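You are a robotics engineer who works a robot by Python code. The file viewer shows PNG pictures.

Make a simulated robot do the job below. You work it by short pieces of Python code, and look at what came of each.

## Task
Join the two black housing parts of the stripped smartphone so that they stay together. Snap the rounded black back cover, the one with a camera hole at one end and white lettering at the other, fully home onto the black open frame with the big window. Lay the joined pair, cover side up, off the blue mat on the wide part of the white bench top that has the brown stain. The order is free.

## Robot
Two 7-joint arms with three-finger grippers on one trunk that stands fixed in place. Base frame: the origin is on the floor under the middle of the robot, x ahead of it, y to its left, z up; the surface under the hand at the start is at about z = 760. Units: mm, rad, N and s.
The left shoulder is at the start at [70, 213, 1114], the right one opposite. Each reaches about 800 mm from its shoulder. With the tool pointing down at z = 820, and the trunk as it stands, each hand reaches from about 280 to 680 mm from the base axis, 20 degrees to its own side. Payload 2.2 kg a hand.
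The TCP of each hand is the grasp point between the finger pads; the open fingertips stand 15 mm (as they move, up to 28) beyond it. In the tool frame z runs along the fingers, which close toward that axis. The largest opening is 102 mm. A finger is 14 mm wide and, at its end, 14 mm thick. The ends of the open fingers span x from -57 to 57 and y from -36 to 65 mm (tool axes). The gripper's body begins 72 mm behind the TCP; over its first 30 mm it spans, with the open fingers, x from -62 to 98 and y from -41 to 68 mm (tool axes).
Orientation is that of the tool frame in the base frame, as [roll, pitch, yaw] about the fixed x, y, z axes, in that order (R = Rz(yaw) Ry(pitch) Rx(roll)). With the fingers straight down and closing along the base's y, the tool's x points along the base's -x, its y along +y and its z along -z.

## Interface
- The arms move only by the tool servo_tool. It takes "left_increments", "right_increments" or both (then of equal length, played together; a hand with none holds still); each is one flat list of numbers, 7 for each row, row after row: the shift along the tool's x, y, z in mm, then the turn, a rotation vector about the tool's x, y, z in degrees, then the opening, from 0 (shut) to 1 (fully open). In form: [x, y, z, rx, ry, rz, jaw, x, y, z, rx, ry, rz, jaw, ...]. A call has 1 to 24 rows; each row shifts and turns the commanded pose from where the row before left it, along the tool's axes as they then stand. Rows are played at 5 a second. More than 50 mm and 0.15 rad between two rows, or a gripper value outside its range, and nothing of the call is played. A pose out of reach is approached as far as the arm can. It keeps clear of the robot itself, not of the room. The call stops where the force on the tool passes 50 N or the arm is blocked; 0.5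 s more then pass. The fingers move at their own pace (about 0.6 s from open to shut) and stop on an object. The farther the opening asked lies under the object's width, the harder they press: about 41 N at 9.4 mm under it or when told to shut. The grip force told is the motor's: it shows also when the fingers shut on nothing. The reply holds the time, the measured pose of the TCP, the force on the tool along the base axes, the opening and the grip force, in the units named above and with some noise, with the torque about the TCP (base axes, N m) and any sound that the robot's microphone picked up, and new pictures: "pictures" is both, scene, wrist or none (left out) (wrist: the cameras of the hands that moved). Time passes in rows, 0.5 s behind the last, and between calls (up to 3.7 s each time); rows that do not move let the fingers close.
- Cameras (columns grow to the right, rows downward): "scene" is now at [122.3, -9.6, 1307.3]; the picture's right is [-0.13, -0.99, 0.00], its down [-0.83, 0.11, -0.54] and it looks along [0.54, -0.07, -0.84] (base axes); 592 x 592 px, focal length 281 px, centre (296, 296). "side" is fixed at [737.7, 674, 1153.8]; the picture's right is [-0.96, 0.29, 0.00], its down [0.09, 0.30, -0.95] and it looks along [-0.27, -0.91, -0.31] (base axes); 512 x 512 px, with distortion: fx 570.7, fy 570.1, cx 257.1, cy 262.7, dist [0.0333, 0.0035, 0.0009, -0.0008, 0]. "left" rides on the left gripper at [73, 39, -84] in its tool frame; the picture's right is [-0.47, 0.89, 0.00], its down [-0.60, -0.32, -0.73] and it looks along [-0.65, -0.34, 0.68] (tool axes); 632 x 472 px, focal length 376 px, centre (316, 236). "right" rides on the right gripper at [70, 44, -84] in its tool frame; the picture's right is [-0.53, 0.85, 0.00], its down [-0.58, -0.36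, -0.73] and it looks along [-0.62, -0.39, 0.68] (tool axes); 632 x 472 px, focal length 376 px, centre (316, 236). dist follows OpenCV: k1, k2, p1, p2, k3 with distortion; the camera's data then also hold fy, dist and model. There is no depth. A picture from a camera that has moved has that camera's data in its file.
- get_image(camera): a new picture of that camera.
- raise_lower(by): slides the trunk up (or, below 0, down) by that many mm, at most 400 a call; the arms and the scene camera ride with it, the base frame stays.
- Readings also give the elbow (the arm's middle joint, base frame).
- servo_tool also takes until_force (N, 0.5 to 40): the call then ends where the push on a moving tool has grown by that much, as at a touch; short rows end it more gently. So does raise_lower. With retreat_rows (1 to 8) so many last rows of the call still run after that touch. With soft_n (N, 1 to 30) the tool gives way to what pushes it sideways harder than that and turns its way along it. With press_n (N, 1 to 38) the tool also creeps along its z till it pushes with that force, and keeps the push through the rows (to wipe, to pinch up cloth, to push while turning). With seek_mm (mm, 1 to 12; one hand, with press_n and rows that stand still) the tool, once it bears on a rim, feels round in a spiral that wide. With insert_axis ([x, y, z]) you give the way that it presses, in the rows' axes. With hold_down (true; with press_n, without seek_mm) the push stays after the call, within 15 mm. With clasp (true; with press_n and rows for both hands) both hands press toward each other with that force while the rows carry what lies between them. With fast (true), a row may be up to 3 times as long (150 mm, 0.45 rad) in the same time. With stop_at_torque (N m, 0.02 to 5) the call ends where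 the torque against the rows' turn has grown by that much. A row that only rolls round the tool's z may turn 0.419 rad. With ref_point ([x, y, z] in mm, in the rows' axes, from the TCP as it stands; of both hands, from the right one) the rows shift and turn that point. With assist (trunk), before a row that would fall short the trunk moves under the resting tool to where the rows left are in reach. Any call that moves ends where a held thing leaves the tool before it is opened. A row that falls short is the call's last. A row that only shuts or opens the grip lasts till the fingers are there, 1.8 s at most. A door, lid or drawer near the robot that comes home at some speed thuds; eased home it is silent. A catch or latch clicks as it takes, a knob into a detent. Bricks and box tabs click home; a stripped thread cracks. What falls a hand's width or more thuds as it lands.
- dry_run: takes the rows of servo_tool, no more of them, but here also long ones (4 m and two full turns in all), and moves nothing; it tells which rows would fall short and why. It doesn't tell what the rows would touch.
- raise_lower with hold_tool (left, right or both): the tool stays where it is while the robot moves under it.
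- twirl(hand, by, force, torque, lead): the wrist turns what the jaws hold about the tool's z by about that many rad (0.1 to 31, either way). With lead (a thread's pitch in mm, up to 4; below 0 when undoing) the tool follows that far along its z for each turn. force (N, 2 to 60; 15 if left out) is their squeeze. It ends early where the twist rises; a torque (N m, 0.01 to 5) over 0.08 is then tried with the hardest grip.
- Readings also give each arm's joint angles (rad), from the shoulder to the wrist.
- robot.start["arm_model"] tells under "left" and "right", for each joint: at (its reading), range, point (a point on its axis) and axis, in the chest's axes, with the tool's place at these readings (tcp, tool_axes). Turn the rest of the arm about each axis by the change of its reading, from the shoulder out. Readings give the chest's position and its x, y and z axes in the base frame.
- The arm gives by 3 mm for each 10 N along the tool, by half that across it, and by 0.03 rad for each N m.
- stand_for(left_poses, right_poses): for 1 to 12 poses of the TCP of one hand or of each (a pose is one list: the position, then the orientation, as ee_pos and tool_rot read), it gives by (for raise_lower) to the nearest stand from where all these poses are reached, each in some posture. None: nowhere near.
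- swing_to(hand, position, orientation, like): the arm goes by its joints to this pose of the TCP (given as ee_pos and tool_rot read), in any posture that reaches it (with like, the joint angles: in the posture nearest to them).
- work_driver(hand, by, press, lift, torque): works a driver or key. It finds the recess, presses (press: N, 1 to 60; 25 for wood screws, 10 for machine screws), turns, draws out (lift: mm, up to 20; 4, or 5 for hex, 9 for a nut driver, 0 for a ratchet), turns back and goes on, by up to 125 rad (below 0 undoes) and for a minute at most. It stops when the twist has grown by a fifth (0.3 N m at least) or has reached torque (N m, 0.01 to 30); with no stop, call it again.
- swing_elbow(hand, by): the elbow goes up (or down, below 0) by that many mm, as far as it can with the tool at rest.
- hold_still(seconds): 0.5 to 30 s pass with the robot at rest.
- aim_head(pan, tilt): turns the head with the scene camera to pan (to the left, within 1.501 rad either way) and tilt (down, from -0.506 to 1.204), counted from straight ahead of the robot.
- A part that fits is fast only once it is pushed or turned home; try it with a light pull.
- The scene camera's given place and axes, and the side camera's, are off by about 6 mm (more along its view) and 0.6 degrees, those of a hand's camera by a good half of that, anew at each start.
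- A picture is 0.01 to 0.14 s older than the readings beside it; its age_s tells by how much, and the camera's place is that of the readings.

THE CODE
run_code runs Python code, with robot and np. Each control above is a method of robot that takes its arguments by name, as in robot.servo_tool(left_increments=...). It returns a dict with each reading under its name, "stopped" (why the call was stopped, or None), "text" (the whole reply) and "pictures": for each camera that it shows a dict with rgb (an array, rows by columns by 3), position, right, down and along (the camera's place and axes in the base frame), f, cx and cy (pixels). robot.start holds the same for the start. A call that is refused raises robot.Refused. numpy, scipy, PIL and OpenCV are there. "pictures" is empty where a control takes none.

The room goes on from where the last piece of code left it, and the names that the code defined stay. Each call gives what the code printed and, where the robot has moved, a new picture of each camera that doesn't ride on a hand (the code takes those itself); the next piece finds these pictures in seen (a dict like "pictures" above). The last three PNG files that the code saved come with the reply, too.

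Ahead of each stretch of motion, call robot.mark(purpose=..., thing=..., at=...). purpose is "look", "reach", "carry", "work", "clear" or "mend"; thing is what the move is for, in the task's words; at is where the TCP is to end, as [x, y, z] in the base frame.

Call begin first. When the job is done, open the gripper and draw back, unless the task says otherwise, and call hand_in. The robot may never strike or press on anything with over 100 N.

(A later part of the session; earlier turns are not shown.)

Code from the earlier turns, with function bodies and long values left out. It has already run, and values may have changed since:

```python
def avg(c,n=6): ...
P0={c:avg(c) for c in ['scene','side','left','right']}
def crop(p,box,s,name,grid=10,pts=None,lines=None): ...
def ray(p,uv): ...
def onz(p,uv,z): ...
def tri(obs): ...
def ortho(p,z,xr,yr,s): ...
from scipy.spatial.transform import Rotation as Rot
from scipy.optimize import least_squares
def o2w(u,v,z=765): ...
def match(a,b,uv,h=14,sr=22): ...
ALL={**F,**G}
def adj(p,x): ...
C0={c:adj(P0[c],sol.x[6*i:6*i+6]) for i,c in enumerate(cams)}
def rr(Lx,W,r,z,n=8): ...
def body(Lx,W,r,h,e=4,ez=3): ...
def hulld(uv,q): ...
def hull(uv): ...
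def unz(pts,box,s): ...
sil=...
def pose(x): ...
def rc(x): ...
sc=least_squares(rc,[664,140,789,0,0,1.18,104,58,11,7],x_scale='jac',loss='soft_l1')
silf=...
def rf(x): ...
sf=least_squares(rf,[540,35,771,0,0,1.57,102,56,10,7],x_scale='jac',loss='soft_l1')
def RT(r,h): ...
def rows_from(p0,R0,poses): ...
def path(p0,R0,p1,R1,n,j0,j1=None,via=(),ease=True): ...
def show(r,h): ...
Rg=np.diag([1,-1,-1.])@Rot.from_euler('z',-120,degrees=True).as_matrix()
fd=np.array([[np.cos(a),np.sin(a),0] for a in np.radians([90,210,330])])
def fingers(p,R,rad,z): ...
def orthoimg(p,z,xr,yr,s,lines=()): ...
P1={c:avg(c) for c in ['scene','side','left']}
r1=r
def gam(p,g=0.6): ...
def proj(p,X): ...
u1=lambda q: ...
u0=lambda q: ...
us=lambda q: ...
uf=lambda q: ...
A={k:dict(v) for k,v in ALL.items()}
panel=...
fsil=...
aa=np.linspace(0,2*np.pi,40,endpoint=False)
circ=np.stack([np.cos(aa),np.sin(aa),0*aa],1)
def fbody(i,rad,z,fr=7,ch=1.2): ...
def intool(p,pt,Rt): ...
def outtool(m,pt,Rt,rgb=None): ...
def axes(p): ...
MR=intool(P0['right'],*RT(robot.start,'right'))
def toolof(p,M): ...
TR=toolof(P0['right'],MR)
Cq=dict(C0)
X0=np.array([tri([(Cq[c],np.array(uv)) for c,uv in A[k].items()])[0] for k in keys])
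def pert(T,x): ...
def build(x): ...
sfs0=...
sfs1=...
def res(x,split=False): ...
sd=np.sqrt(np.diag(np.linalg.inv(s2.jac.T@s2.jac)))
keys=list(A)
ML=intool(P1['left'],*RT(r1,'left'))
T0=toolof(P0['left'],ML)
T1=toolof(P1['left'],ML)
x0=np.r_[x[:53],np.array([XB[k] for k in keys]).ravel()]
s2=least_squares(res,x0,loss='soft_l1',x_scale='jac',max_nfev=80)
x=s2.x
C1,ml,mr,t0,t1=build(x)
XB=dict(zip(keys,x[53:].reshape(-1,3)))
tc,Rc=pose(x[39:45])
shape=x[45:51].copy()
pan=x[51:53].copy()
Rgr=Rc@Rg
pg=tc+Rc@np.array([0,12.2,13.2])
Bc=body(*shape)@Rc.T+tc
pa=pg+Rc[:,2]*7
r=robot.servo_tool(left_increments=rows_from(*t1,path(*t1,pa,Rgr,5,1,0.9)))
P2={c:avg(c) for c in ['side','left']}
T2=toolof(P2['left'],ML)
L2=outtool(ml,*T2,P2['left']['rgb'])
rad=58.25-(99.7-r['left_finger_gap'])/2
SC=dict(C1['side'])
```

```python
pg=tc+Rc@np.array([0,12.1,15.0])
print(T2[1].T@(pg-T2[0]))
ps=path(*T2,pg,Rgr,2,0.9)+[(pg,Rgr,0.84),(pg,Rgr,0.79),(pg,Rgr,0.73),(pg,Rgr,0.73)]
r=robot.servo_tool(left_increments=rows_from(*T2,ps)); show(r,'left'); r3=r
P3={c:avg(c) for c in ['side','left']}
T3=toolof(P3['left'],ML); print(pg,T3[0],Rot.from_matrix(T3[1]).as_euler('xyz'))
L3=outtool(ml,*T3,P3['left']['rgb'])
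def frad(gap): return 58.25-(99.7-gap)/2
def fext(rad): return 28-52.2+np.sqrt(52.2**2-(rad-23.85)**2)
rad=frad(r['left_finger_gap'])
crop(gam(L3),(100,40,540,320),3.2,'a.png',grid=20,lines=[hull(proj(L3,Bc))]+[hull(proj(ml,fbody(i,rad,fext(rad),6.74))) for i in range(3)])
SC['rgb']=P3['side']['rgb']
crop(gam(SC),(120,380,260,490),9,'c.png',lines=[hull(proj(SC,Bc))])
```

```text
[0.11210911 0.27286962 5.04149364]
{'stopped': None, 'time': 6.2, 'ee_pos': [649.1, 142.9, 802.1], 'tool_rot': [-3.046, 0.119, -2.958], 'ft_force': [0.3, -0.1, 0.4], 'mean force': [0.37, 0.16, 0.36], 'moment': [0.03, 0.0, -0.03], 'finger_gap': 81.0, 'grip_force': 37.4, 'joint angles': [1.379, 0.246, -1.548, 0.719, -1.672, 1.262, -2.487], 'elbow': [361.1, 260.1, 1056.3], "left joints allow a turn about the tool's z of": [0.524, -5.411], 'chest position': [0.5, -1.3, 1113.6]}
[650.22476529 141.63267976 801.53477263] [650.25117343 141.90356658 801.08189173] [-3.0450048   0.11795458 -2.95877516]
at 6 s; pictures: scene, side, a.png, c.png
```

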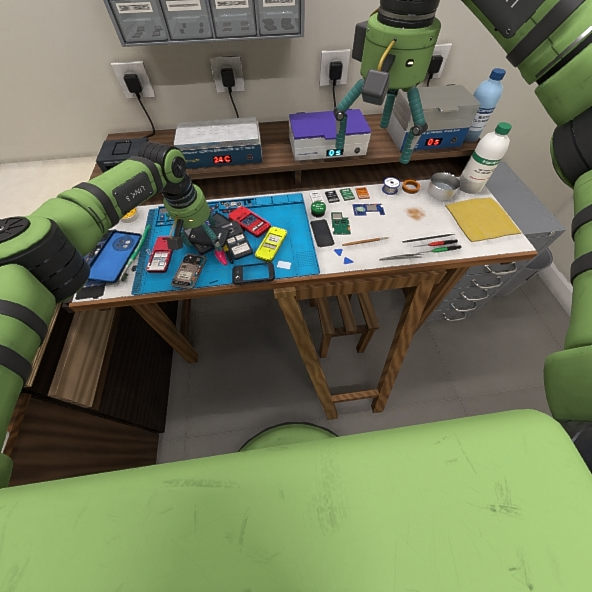

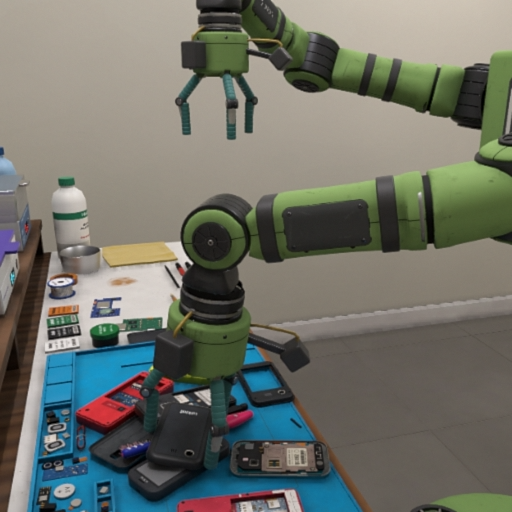

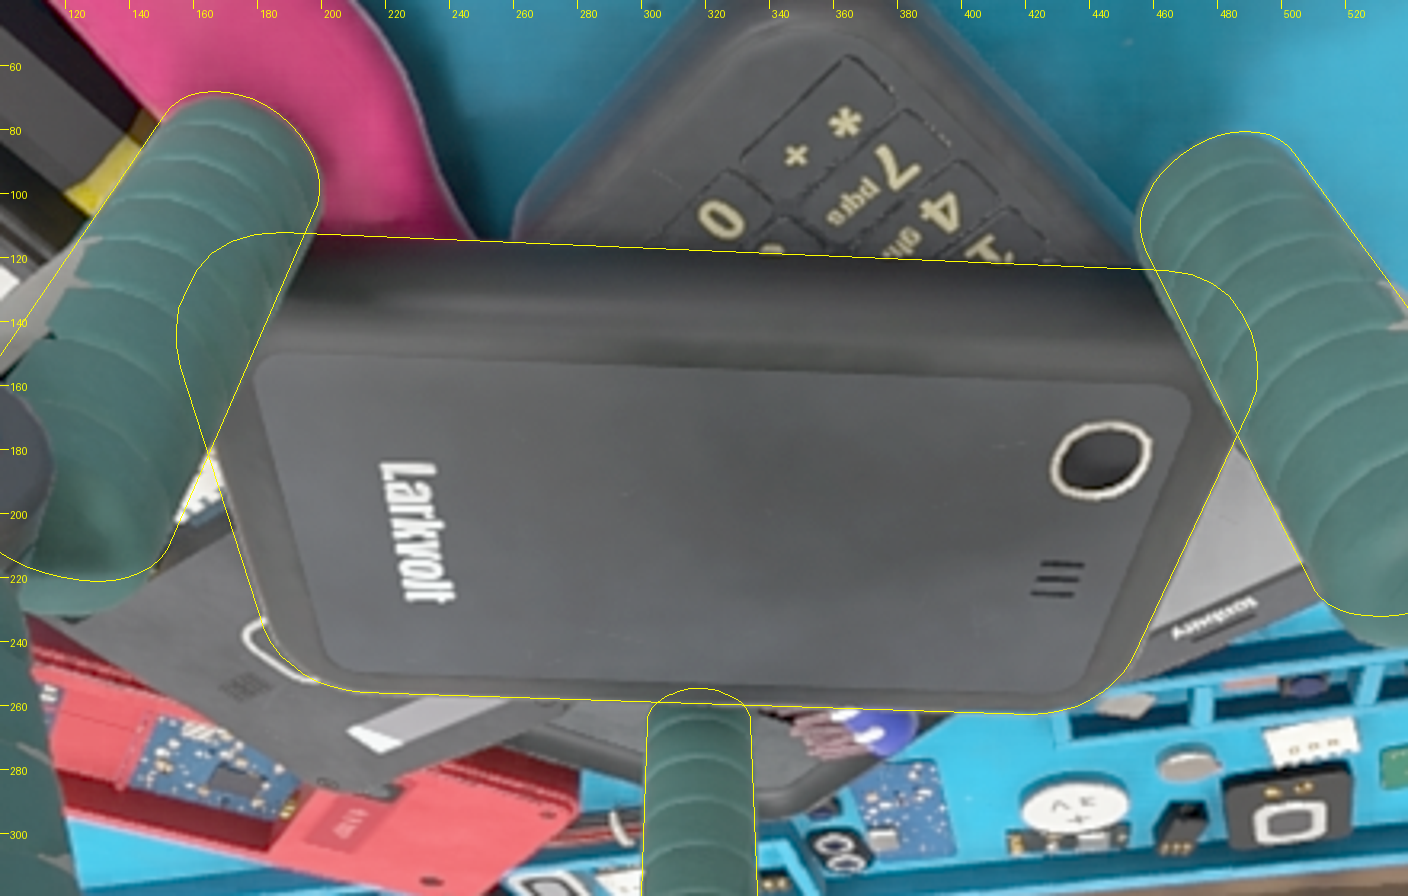

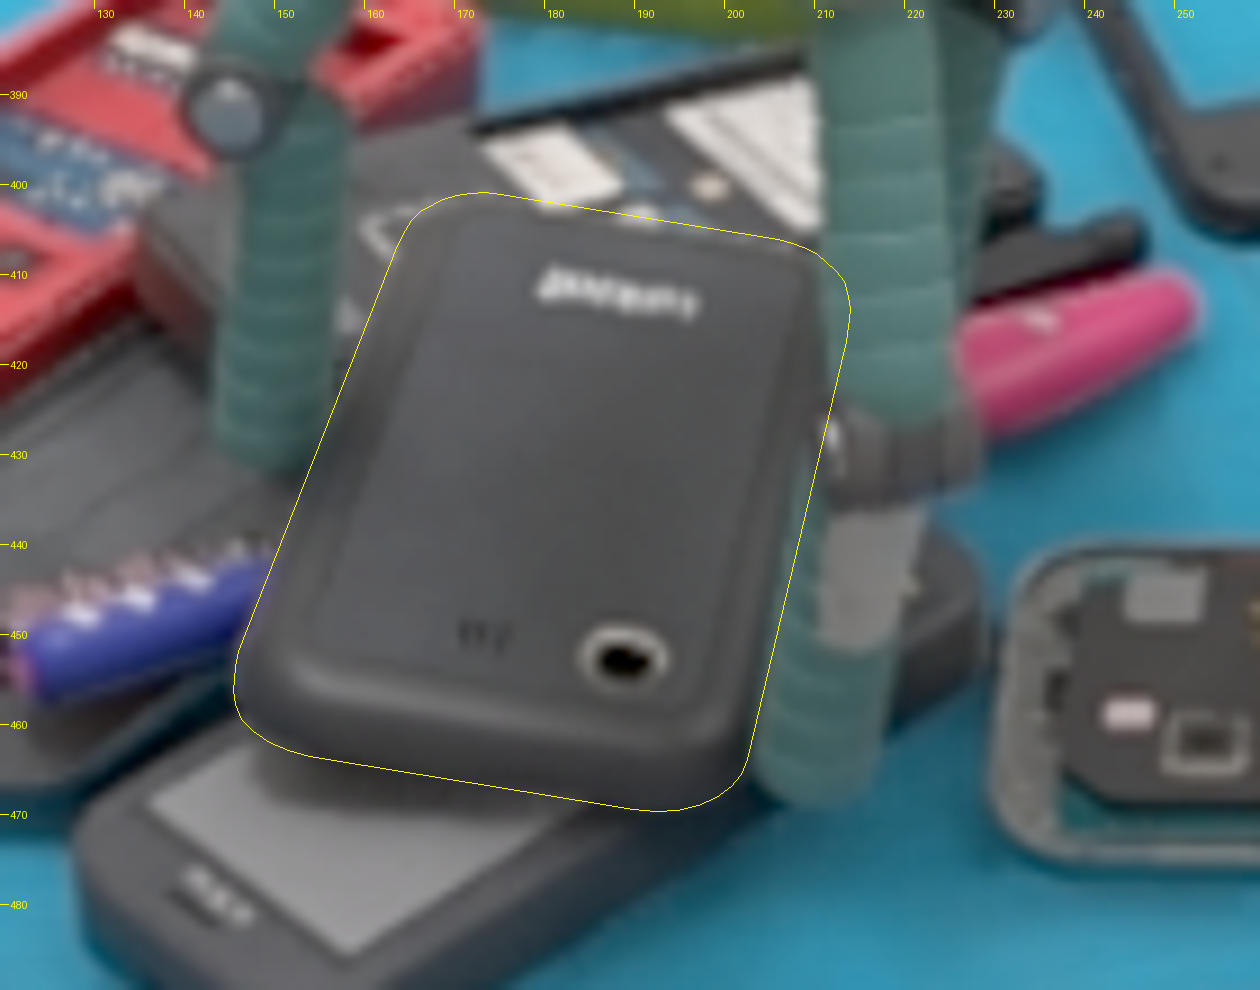

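```python
def rf(x):
    t,R=pose(x); B=body(*x[6:10],e=1.5,ez=1.5)@R.T+t; r=[]
    for c in ['left','side']: r+=list(hulld(proj(C1[c],B),silf[c])/.6)
    for k in ['f_ring','f_spk']: r.append((XB[k]-t)@R[:,2]/.8)
    return np.array(r)
sf=least_squares(rf,sf.x,x_scale='jac',loss='soft_l1'); print(sf.x.round(3),np.degrees(sf.x[3:6]))
tf=sf.x[:3]; Rf=Rot.from_euler('z',sf.x[5]).as_matrix()
cin=(T3[1].T@(tc-T3[0]),T3[1].T@Rc)   # cover in tool
Rs=Rf@cin[1].T; pseat=tf+[0,0,1.5]-Rs@cin[0]; print(pseat)
robot.mark(purpose='carry',thing='black back cover',at=pseat.round(1).tolist())
phov=pseat+[0,0,55]
ps=path(*T3,phov,Rs,11,0.73,via=[T3[0]+Rc[:,2]*75,phov+[10,10,35]])
r=robot.servo_tool(left_increments=rows_from(*T3,ps)); show(r,'left'); r4=r
P4={c:avg(c,8) for c in ['side','left']}
T4=toolof(P4['left'],ML); print(phov,T4[0],Rot.from_matrix(T4[1]).as_euler('xyz'))
L4=outtool(ml,*T4,P4['left']['rgb'])
Bf=body(*sf.x[6:10],e=1.5,ez=1.5)@pose(sf.x)[1].T+tf
crop(gam(L4),(140,0,500,280),4,'a.png',grid=20)
SC['rgb']=P4['side']['rgb']
crop(gam(SC),(200,300,330,420),9,'c.png')
```

```text
[539.427  30.763 770.882   0.011  -0.014   1.569 102.609  56.738  12.432   7.307] [ 0.62003426 -0.81825549 89.92485234]
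[527.19433645  31.051113   786.9485988 ]
{'stopped': None, 'time': 8.8, 'ee_pos': [526.6, 32.0, 841.5], 'tool_rot': [-3.136, 0.006, -2.617], 'ft_force': [-0.5, -0.4, 0.8], 'moment': [0.03, -0.02, 0.0], 'finger_gap': 81.0, 'grip_force': 36.6, 'joint angles': [1.45, 0.255, -1.587, 1.323, -1.679, 1.492, -1.545], 'elbow': [364.6, 261.7, 1078.3], "left joints allow a turn about the tool's z of": [1.396, -4.538], 'chest position': [0.6, -1.2, 1113.6]}
[527.19433645  31.051113   841.9485988 ] [526.78635706  31.01733177 841.0442251 ] [-3.13740113  0.00404012 -2.61885206]
at 9 s; pictures: scene, side, a.png, c.png
```

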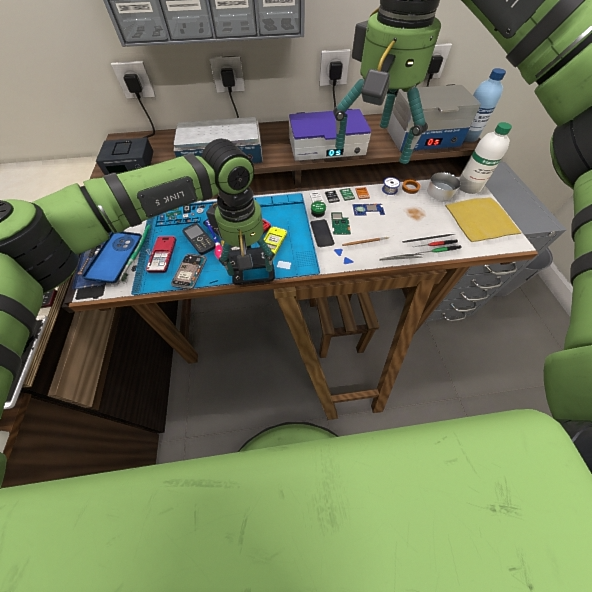

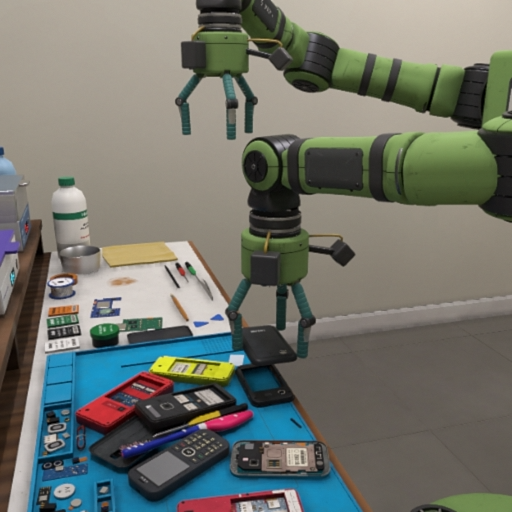

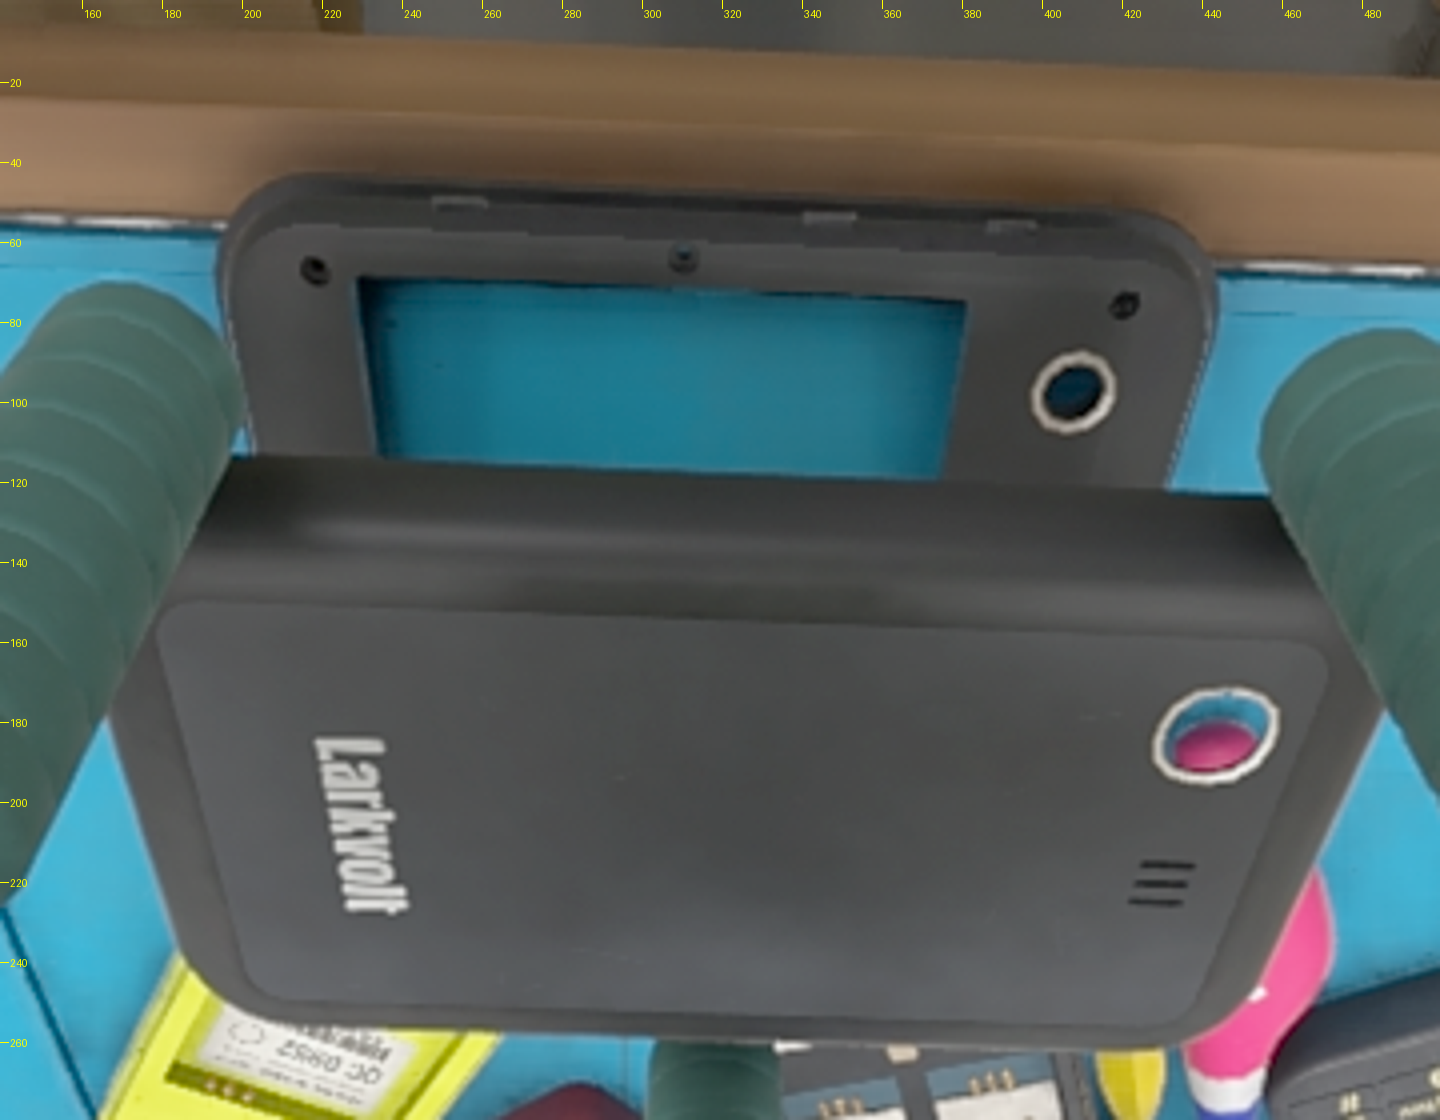

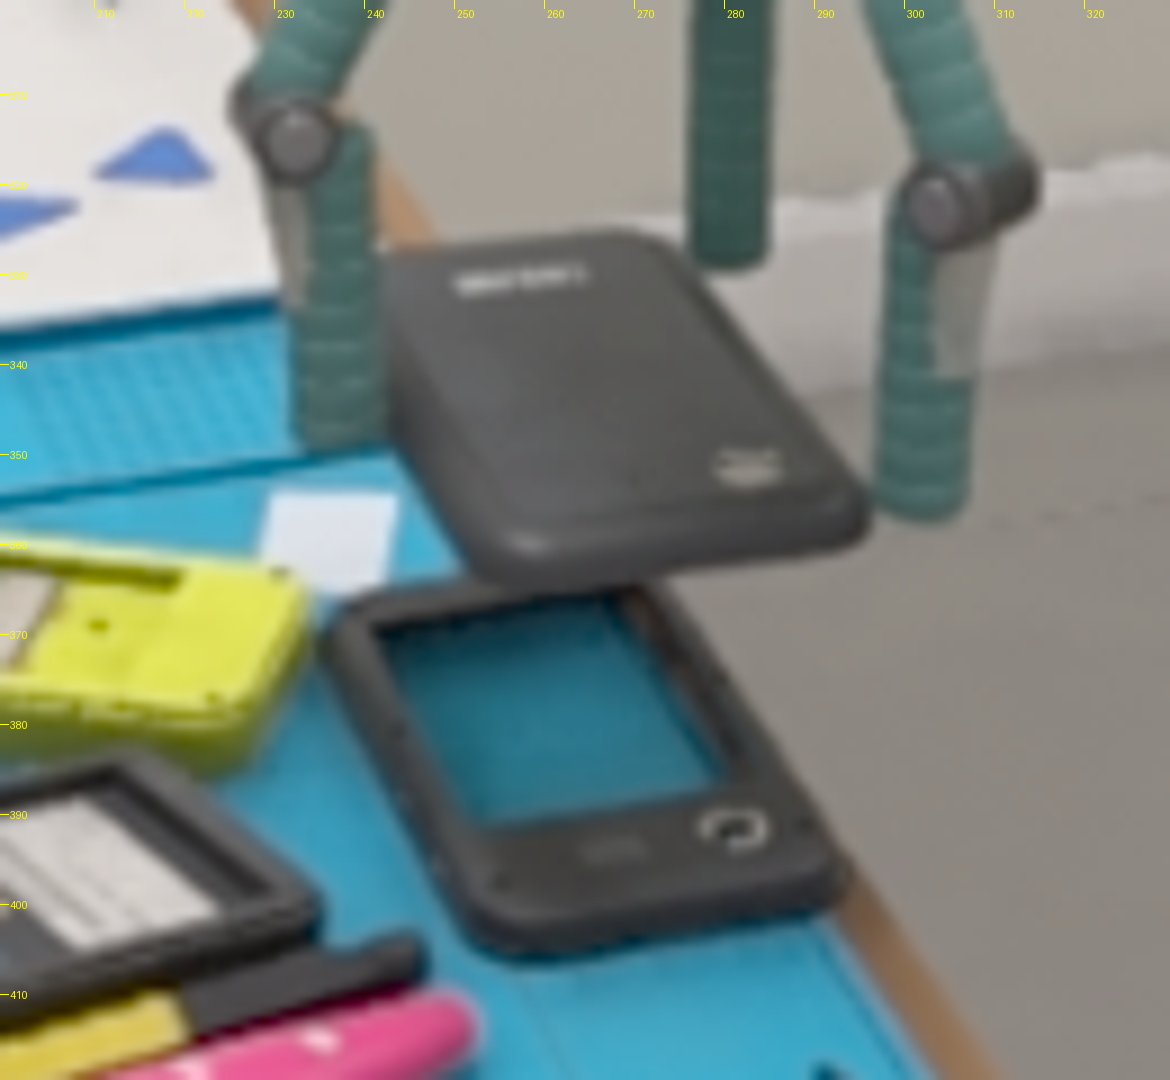

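```python
u4=lambda q:unz(q,(140,0),4); us4=lambda q:unz(q,(200,300),9)
cf={k:(XB[k]-tc)@Rc for k in ['c_hole','c_spk','c_let']}
Bl=body(*shape); Pl=rr(pan[0],pan[1],4,0)
def fitcover(cam,t_,R_,feat,pn,ol,extra=None):
    def f(x):
        t,R=pert((t_,R_),x); r=[]
        for k,uv in feat.items(): r+=list((proj(cam,R@cf[k]+t)[0]-uv)/.6)
        if len(pn): r+=list(hulld(proj(cam,Pl@R.T+t),pn)/.5)
        r+=list(hulld(proj(cam,Bl@R.T+t),ol)/.6)
        if extra: r+=list(extra(t,R))
        return np.array(r)
    s=least_squares(f,np.zeros(6),x_scale='jac',loss='soft_l1'); print('rms',np.sqrt(np.mean(s.fun**2)).round(2)); return pert((t_,R_),s.x)
c4=fitcover(L4,T4[0]+T4[1]@cin[0],T4[1]@cin[1],dict(c_hole=u4((1217,735)),c_spk=u4((1162,884)),c_let=u4((363,830))),
 u4([(230,603),(600,612),(950,625),(1260,638),(1318,705),(1265,840),(1205,980),(1120,1024),(700,1012),(320,1000),(238,950),(200,800),(160,650)]),
 u4([(260,457),(600,467),(940,480),(1250,494),(1370,740),(1290,905),(1235,1005),(1150,1047),(900,1043),(500,1031),(300,1023),(215,995),(180,945),(140,810)]))
eul=lambda R:Rot.from_matrix(R).as_euler('xyz',degrees=True).round(2)
print(c4[0],eul(c4[1]),'hole',c4[0]+c4[1]@cf['c_hole'])
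silf['L4']=u4([(320,173),(500,182),(700,190),(900,200),(1120,210),(1180,228),(1212,275),(1212,340),(1190,420),(1172,480),(260,190),(222,235),(217,280),(235,360),(253,445)])
C1['L4']=L4; ub=lambda q:unz(q,(90,0),7)
fp={'ring':[(L4,u4((1074,392))),(C1['left'],ub((686,96))),(SC,us4((733,829)))],
'sc1':[(L4,u4((315,270))),(C1['left'],ub((137,347)))],'sc2':[(L4,u4((683,258))),(C1['left'],ub((335,174)))],
'w1':[(L4,u4((968,301))),(C1['left'],ub((548,72)))],'w3':[(L4,u4((357,276))),(C1['left'],ub((160,335)))]}
FX={}
for k,v in fp.items(): FX[k],e=tri(v); print(k,FX[k].round(1),e)
def rf(x):
    t,R=pose(x); B=body(*x[6:10],e=x[10],ez=x[10])@R.T+t; r=[]
    for c in ['left','side','L4']: r+=list(hulld(proj(C1[c],B),silf[c])/.6)
    for k in FX: r.append((FX[k]-t)@R[:,2]/.8)
    return np.array(r)
sf2=least_squares(rf,np.r_[sf.x,2],x_scale='jac',loss='soft_l1'); print(sf2.x.round(2),np.degrees(sf2.x[3:6]),sf2.fun.round(1))
t,R=pose(sf2.x)
for k in FX: print(k,((FX[k]-t)@R).round(1))
for q in [(1074,392),(315,270),(1125,305),(968,301),(357,276),(942,478),(378,458)]: print(onz(L4,u4(q),771).round(1))
Bf=body(*sf2.x[6:10],e=sf2.x[10],ez=sf2.x[10])@R.T+t
crop(gam(SC),(200,300,330,420),9,'c.png',lines=[hull(proj(SC,Bf)),hull(proj(SC,Bl@c4[1].T+c4[0]))],pts=proj(SC,c4[0]+c4[1]@cf['c_hole']))
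q=dict(L4); q['rgb']=np.clip(L4['rgb'].astype(float)*3.2,0,255).astype(np.uint8)
crop(q,(180,25,460,130),5,'a.png',grid=20)
```

```text
rms 1.12
[539.02199471  31.27539348 826.16629789] [-0.25 -0.01 89.83] hole [526.1837209   68.26514565 826.04630556]
ring [526.7  66.1 770.8] [array([-0.4,  1.2]), array([-0.3, -0.6]), array([-0. ,  0.1])]
sc1 [517.1 -10.7 770. ] [array([-0.3,  0.5]), array([ 0. , -0.3])]
sc2 [514.3  25.3 770.7] [array([-0.4,  0.7]), array([-0. , -0.4])]
w1 [518.   53.8 769.6] [array([-0.5,  0.8]), array([-0.1, -0.4])]
w3 [517.3  -6.6 770.8] [array([-0.5,  0.8]), array([ 0. , -0.4])]
[539.58  29.44 770.86  -0.02  -0.     1.57 103.21  57.87  11.4    7.6    6.44] [-0.91258697 -0.01831209 89.80448971] [-0.4 -1.3 -1.6 -0.9  0.7  1.3  1.6  1.2 -0.3  0.1  1.3  0.4  0.2  0.9 -2.2 -1.3  0.2  1.3  2.   0.9  0.4 -0.7 -0.4  0.  -1.2 -1.8  0.5  0.   0.4 -0.1 -0.3
 -0.2 -0.2 -0.3 -0.  -0.3  0.   1.2  1.  -1.1 -1.8  0.1 -0.6  0.3 -1.2  0.4]
ring [36.7 13.1  0.1]
sc1 [-40.3  22.3  -0.5]
sc2 [-4.3 25.2  0.3]
w1 [24.3 21.7 -0.9]
w3 [-36.1  22.2   0.3]
[526.   66.1 771. ]
[516.5 -10.3 771. ]
[516.8  69.2 771. ]
[517.   53.6 771. ]
[516.9  -6.3 771. ]
[536.3  54.  771. ]
[536.3  -6.7 771. ]
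at 9 s; pictures: c.png, a.png
```

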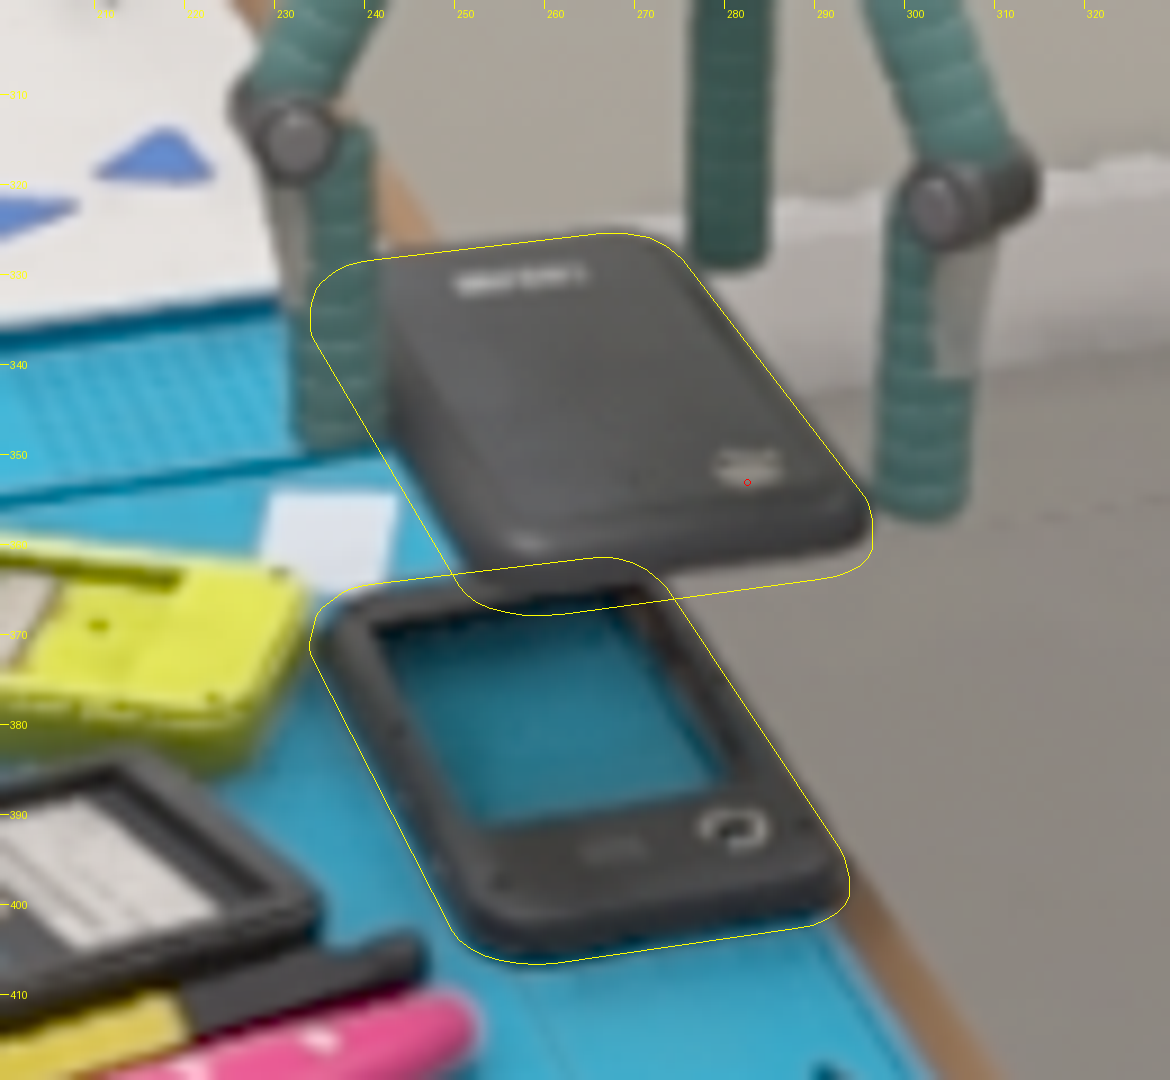

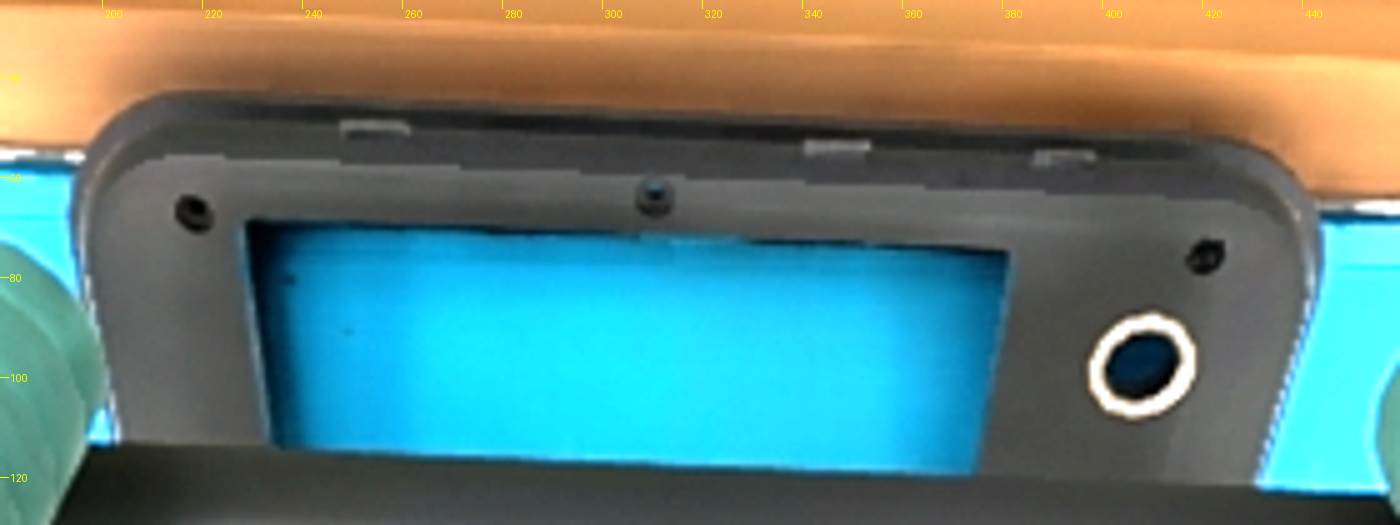

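```python
rad=frad(81)
ln=[hull(proj(SC,fbody(i,rad,fext(rad),6.74)@T4[1].T+T4[0])) for i in range(3)]
crop(gam(SC),(215,305,325,375),12,'c.png',lines=ln+[hull(proj(SC,Pl@c4[1].T+c4[0]))],pts=proj(SC,np.array([c4[0]+c4[1]@cf[k] for k in cf])))
crop(gam(L4),(140,0,500,280),4,'a.png',grid=20,lines=[hull(proj(L4,B@c4[1].T+c4[0])) for B in (Pl,Bl)],pts=proj(L4,np.array([c4[0]+c4[1]@cf[k] for k in cf])))
for k,a,b in [('c_hole',(1217,735),(748,467)),('c_let',(363,830),(521,279))]:
    print(k,tri([(L4,u4(a)),(SC,us4(b))]),c4[0]+c4[1]@cf[k])
ps=[robot.get_image(camera='left')['pictures']['left'] for i in range(4)]
print([p['position'] for p in ps])
```

```text
c_hole (array([525.45003383,  67.5312006 , 827.75502663]), [array([-1.1,  1.4]), array([0.4, 0.2])]) [526.1837209   68.26514565 826.04630556]
c_let (array([538.25173888,   0.12278046, 827.66481789]), [array([-0.8,  1.3]), array([0.3, 0.3])]) [539.09572029   0.19294198 826.26515772]
[array([442.9,  28.4, 924.7]), array([442.9,  28.4, 924.7]), array([442.9,  28.4, 924.7]), array([442.9,  28.4, 924.7])]
at 9 s; pictures: c.png, a.png
```

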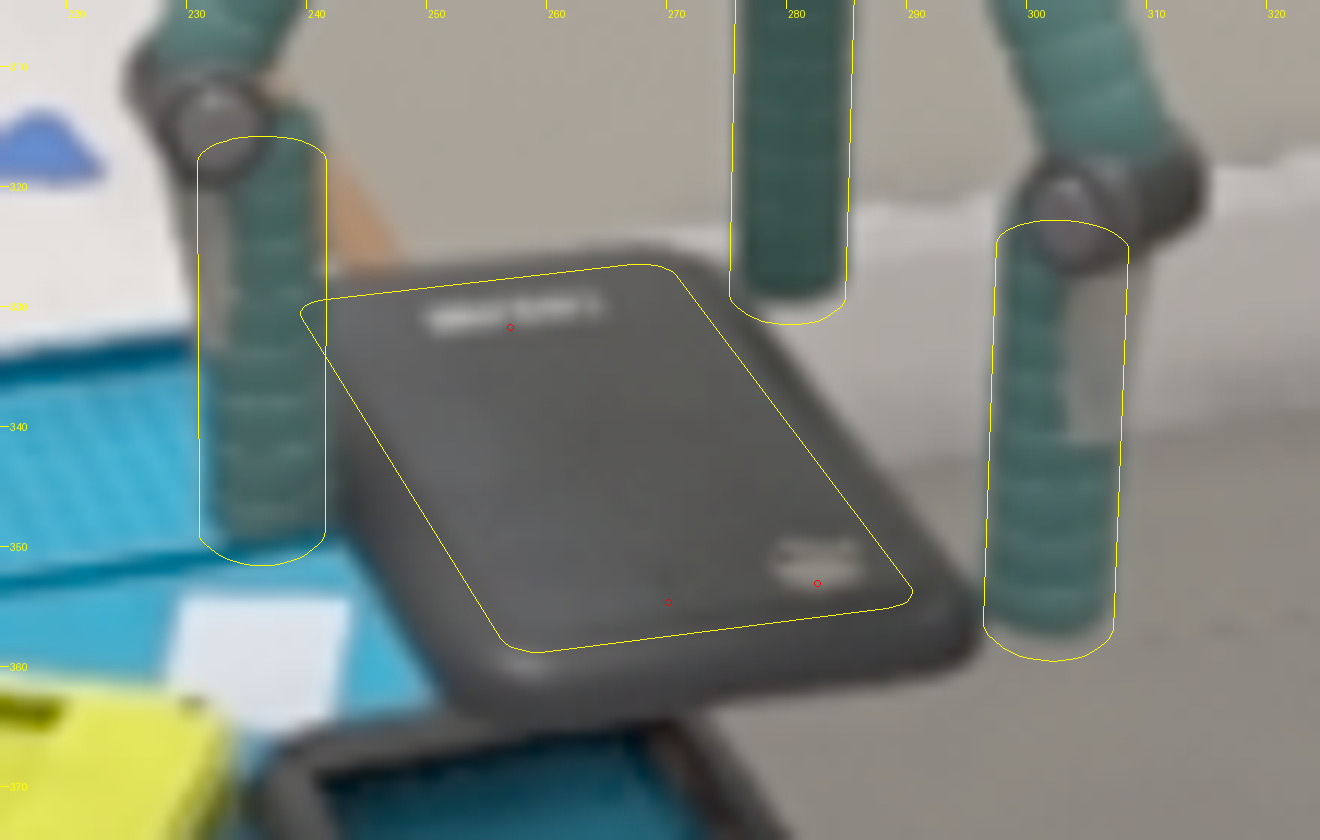

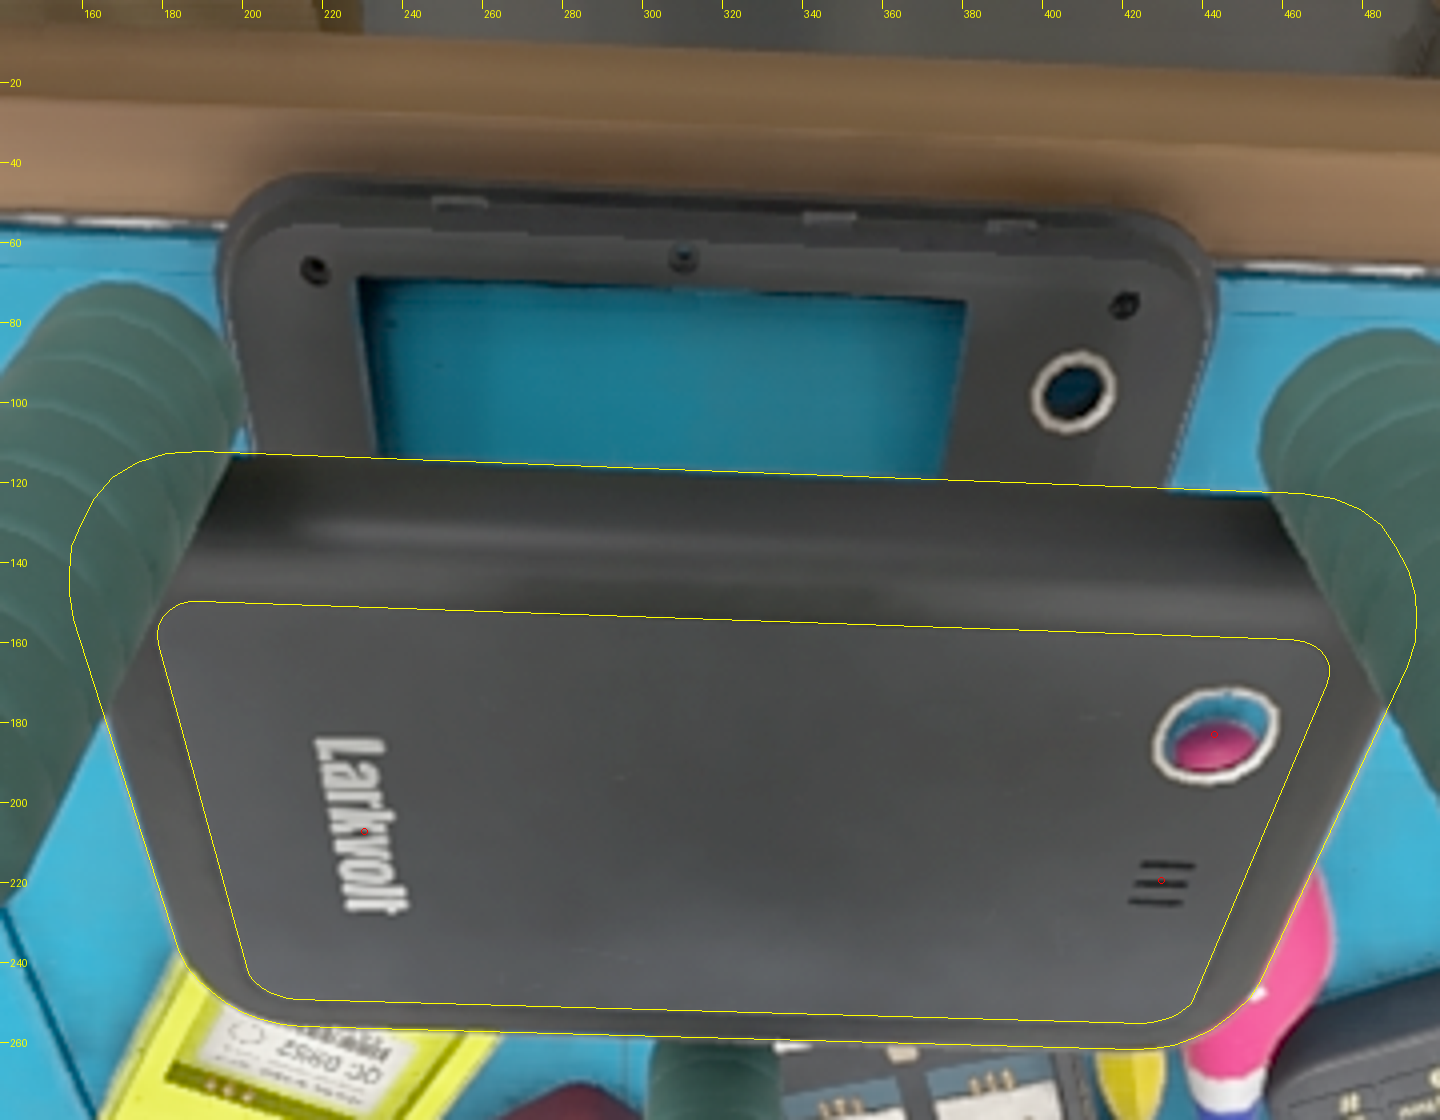

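```python
cin=(T4[1].T@(c4[0]-T4[0]),T4[1].T@c4[1])
tf=np.array([539.75,29.45,769.7]); Rf=Rot.from_euler('z',89.82,degrees=True).as_matrix()
Rs=Rf@cin[1].T; pseat=tf+[0,0,1.5]-Rs@cin[0]; print(pseat)
r=robot.servo_tool(left_increments=rows_from(*T4,path(*T4,pseat+[0,0,11],Rs,5,0.73))); show(r,'left'); r5=r
P5={c:avg(c,8) for c in ['side','left']}
T5=toolof(P5['left'],ML); print(T5[0],eul(T5[1]@cin[1]),T5[0]+T5[1]@cin[0])
L5=outtool(ml,*T5,P5['left']['rgb']); SC['rgb']=P5['side']['rgb']
Bfl=body(103.6,58.4,11.4,7.6,6.4,6.4)
crop(gam(L5),(140,0,500,280),4,'a.png',grid=20,lines=[hull(proj(L5,Bfl@Rf.T+tf))])
crop(gam(SC),(220,340,320,420),12,'c.png')
```

```text
[527.57816997  29.19572499 786.13023913]
{'stopped': None, 'time': 10.5, 'ee_pos': [526.2, 29.9, 796.8], 'tool_rot': [3.14, 0.0, -2.611], 'ft_force': [0.5, 0.8, 0.0], 'moment': [-0.02, 0.01, 0.0], 'finger_gap': 81.0, 'grip_force': 37.3, 'joint angles': [1.379, 0.227, -1.621, 1.257, -1.719, 1.426, -1.567], 'elbow': [367.0, 250.5, 1055.0], "left joints allow a turn about the tool's z of": [1.396, -5.061], 'chest position': [0.6, -1.3, 1113.6]}
[528.55592506  30.27649713 798.03983439] [ 0.17 -0.08 90.21] [540.68093569  30.63412064 783.07366036]
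at 10 s; pictures: scene, side, a.png, c.png
```

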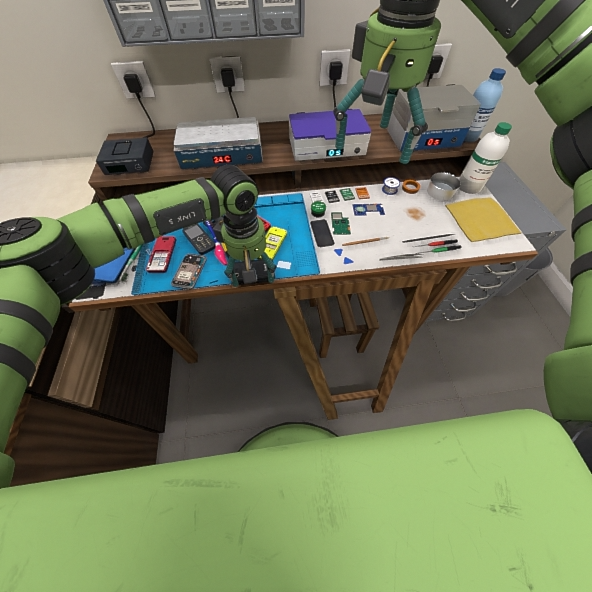

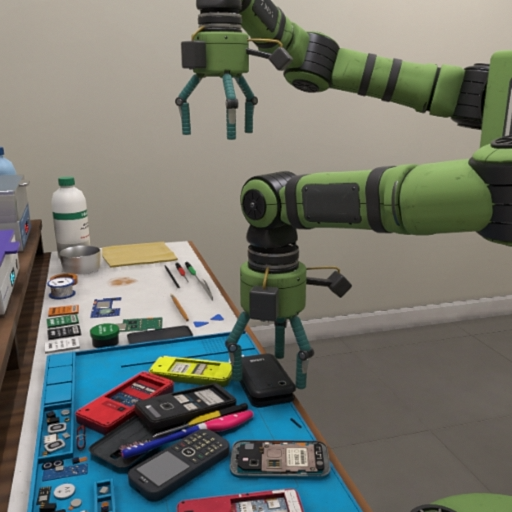

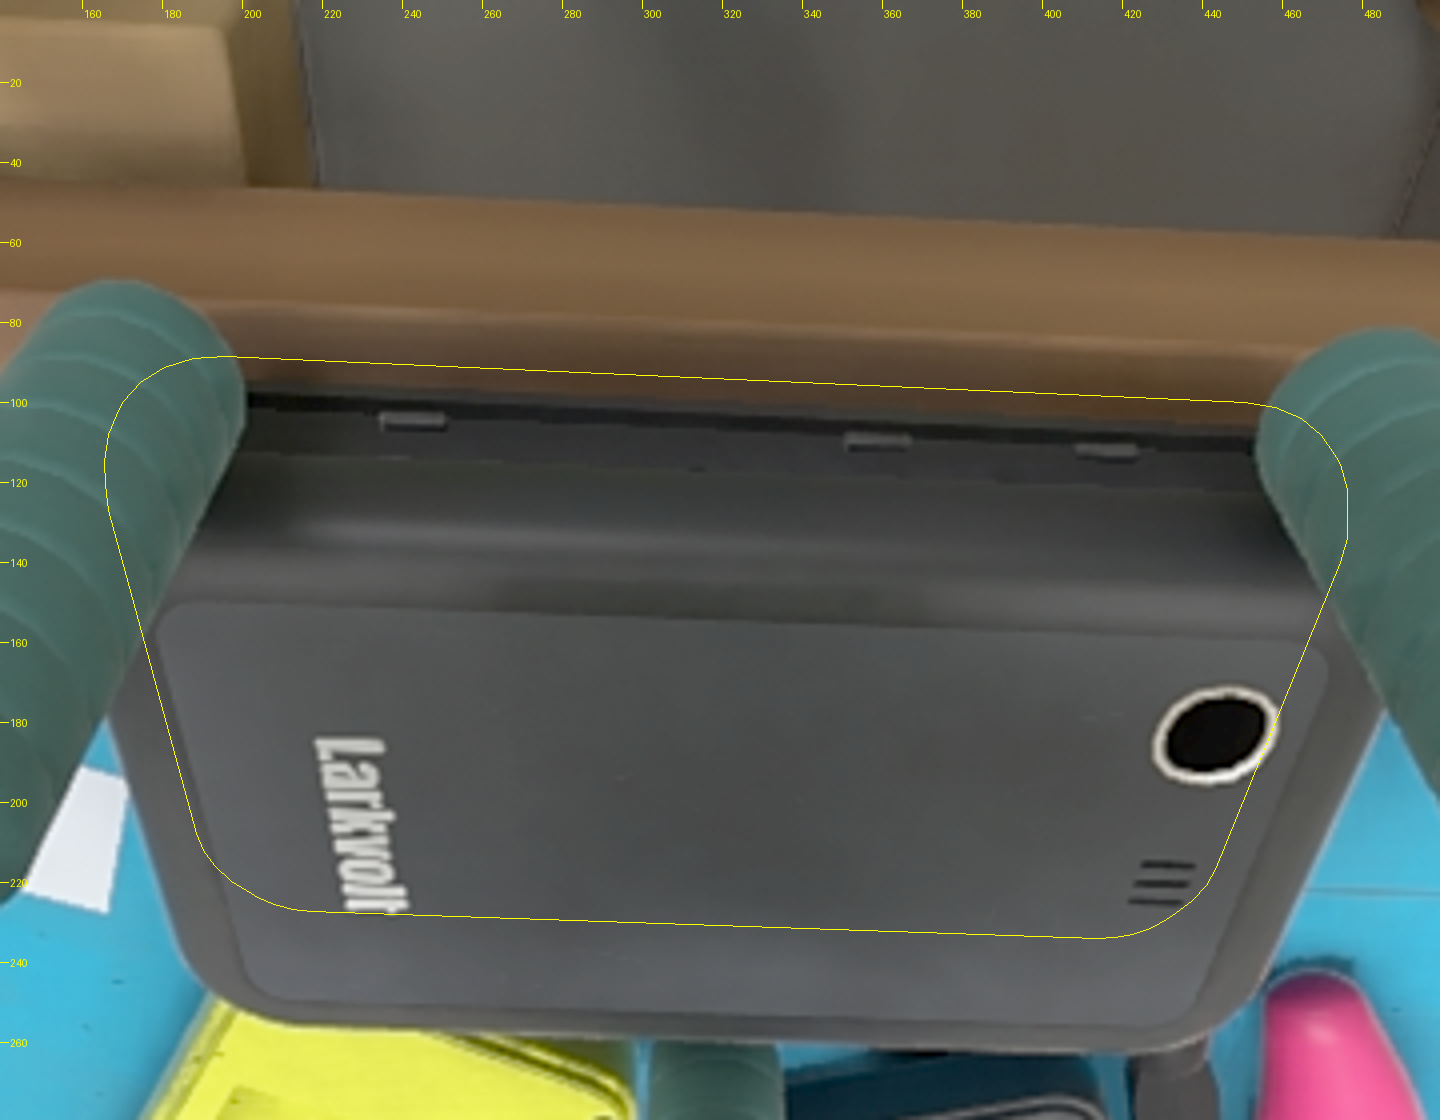

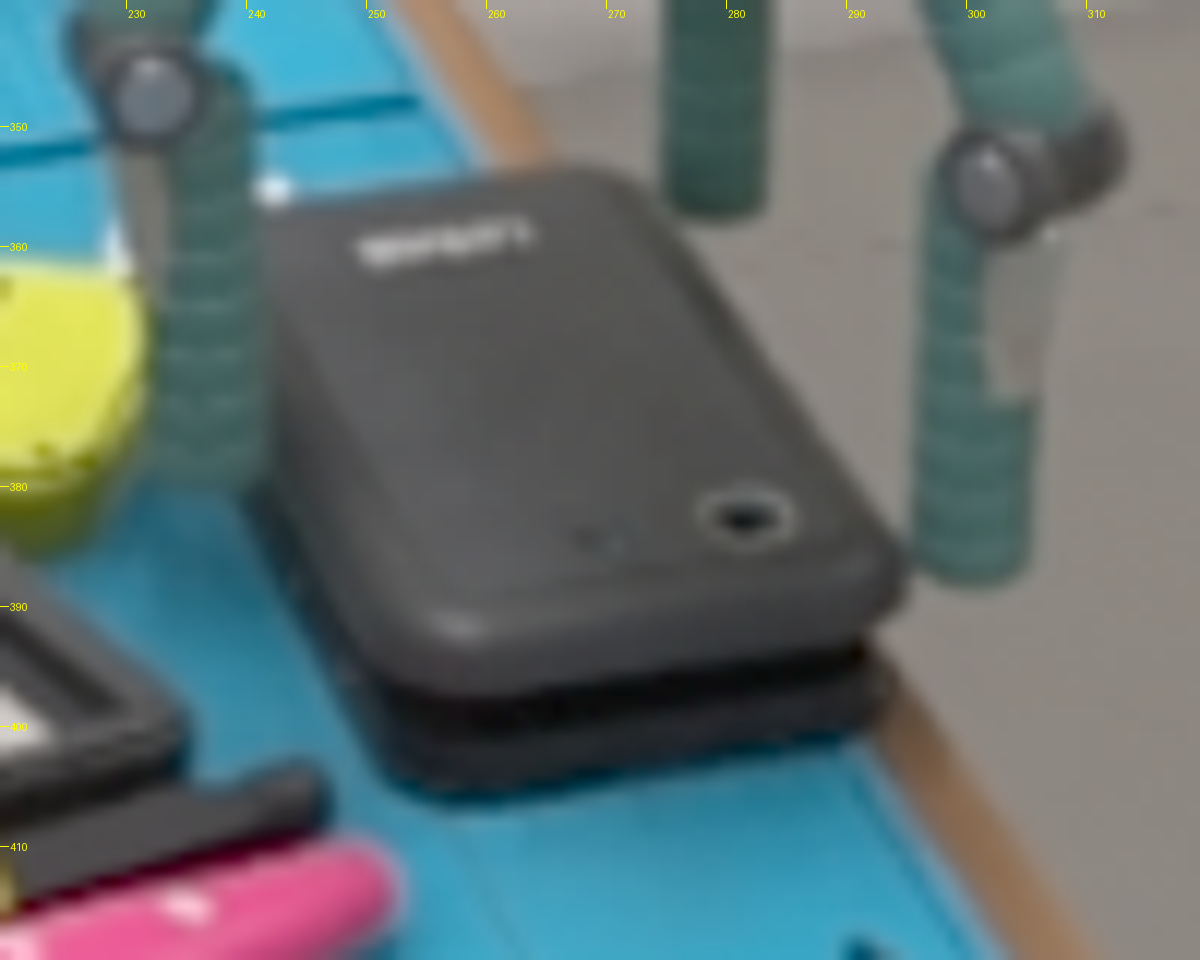

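```python
Tc5=(pseat+[0,0,11],Rs); L5c=outtool(ml,*Tc5,P5['left']['rgb'])
tabs4=[(433,202),(487,204),(804,217),(857,219),(988,226),(1037,228)]
tabs5=[(380,418),(446,421),(845,439),(911,443),(1076,450),(1139,453)]
for a,b in zip(tabs4,tabs5): print(tri([(L4,u4(a)),(L5c,u4(b))]))
us5=lambda q:unz(q,(220,340),12)
ring=tf+Rf@np.array([37,12.9,0])
hc=Tc5[0]+Tc5[1]@(cin[0]+cin[1]@cf['c_hole']); lc=Tc5[0]+Tc5[1]@(cin[0]+cin[1]@cf['c_let'])
print('ring',proj(SC,ring)-us4((733,829)),'hole',proj(SC,hc)-us5((745,518)),'let',proj(SC,lc)-us5((446,244)))
q=dict(L5c); q['rgb']=np.clip(L5['rgb'].astype(float)*4,0,255).astype(np.uint8)
crop(q,(180,70,480,170),4.7,'a.png',grid=20,lines=[hull(proj(L5c,Bfl@Rf.T+tf))])
q=dict(L4); q['rgb']=np.clip(L4['rgb'].astype(float)*3.2,0,255).astype(np.uint8)
crop(q,(180,25,460,130),5,'b.png',grid=20,lines=[hull(proj(L4,Bfl@Rf.T+tf))])
```

```text
(array([511.688831  ,   0.71072174, 765.62291141]), [array([-0.4, -0.1]), array([0.5, 0.2])])
(array([511.46527967,   5.96454565, 766.14568107]), [array([-0.6, -0.2]), array([0.8, 0.2])])
(array([511.62295017,  36.91580616, 766.15705082]), [array([-0.6,  0.2]), array([ 0.7, -0.2])])
(array([511.42299192,  42.03289372, 766.72197831]), [array([-0.7,  0.3]), array([ 0.8, -0.3])])
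(array([511.96682484,  55.15315578, 765.82355987]), [array([-0.6,  0.3]), array([ 0.7, -0.3])])
(array([511.74105686,  59.93078945, 766.37977919]), [array([-0.5,  0.3]), array([ 0.6, -0.3])])
ring [[-0.17292133  1.01840147]] hole [[-0.61929682  1.26365382]] let [[-0.63639474  0.85638993]]
at 10 s; pictures: a.png, b.png
```

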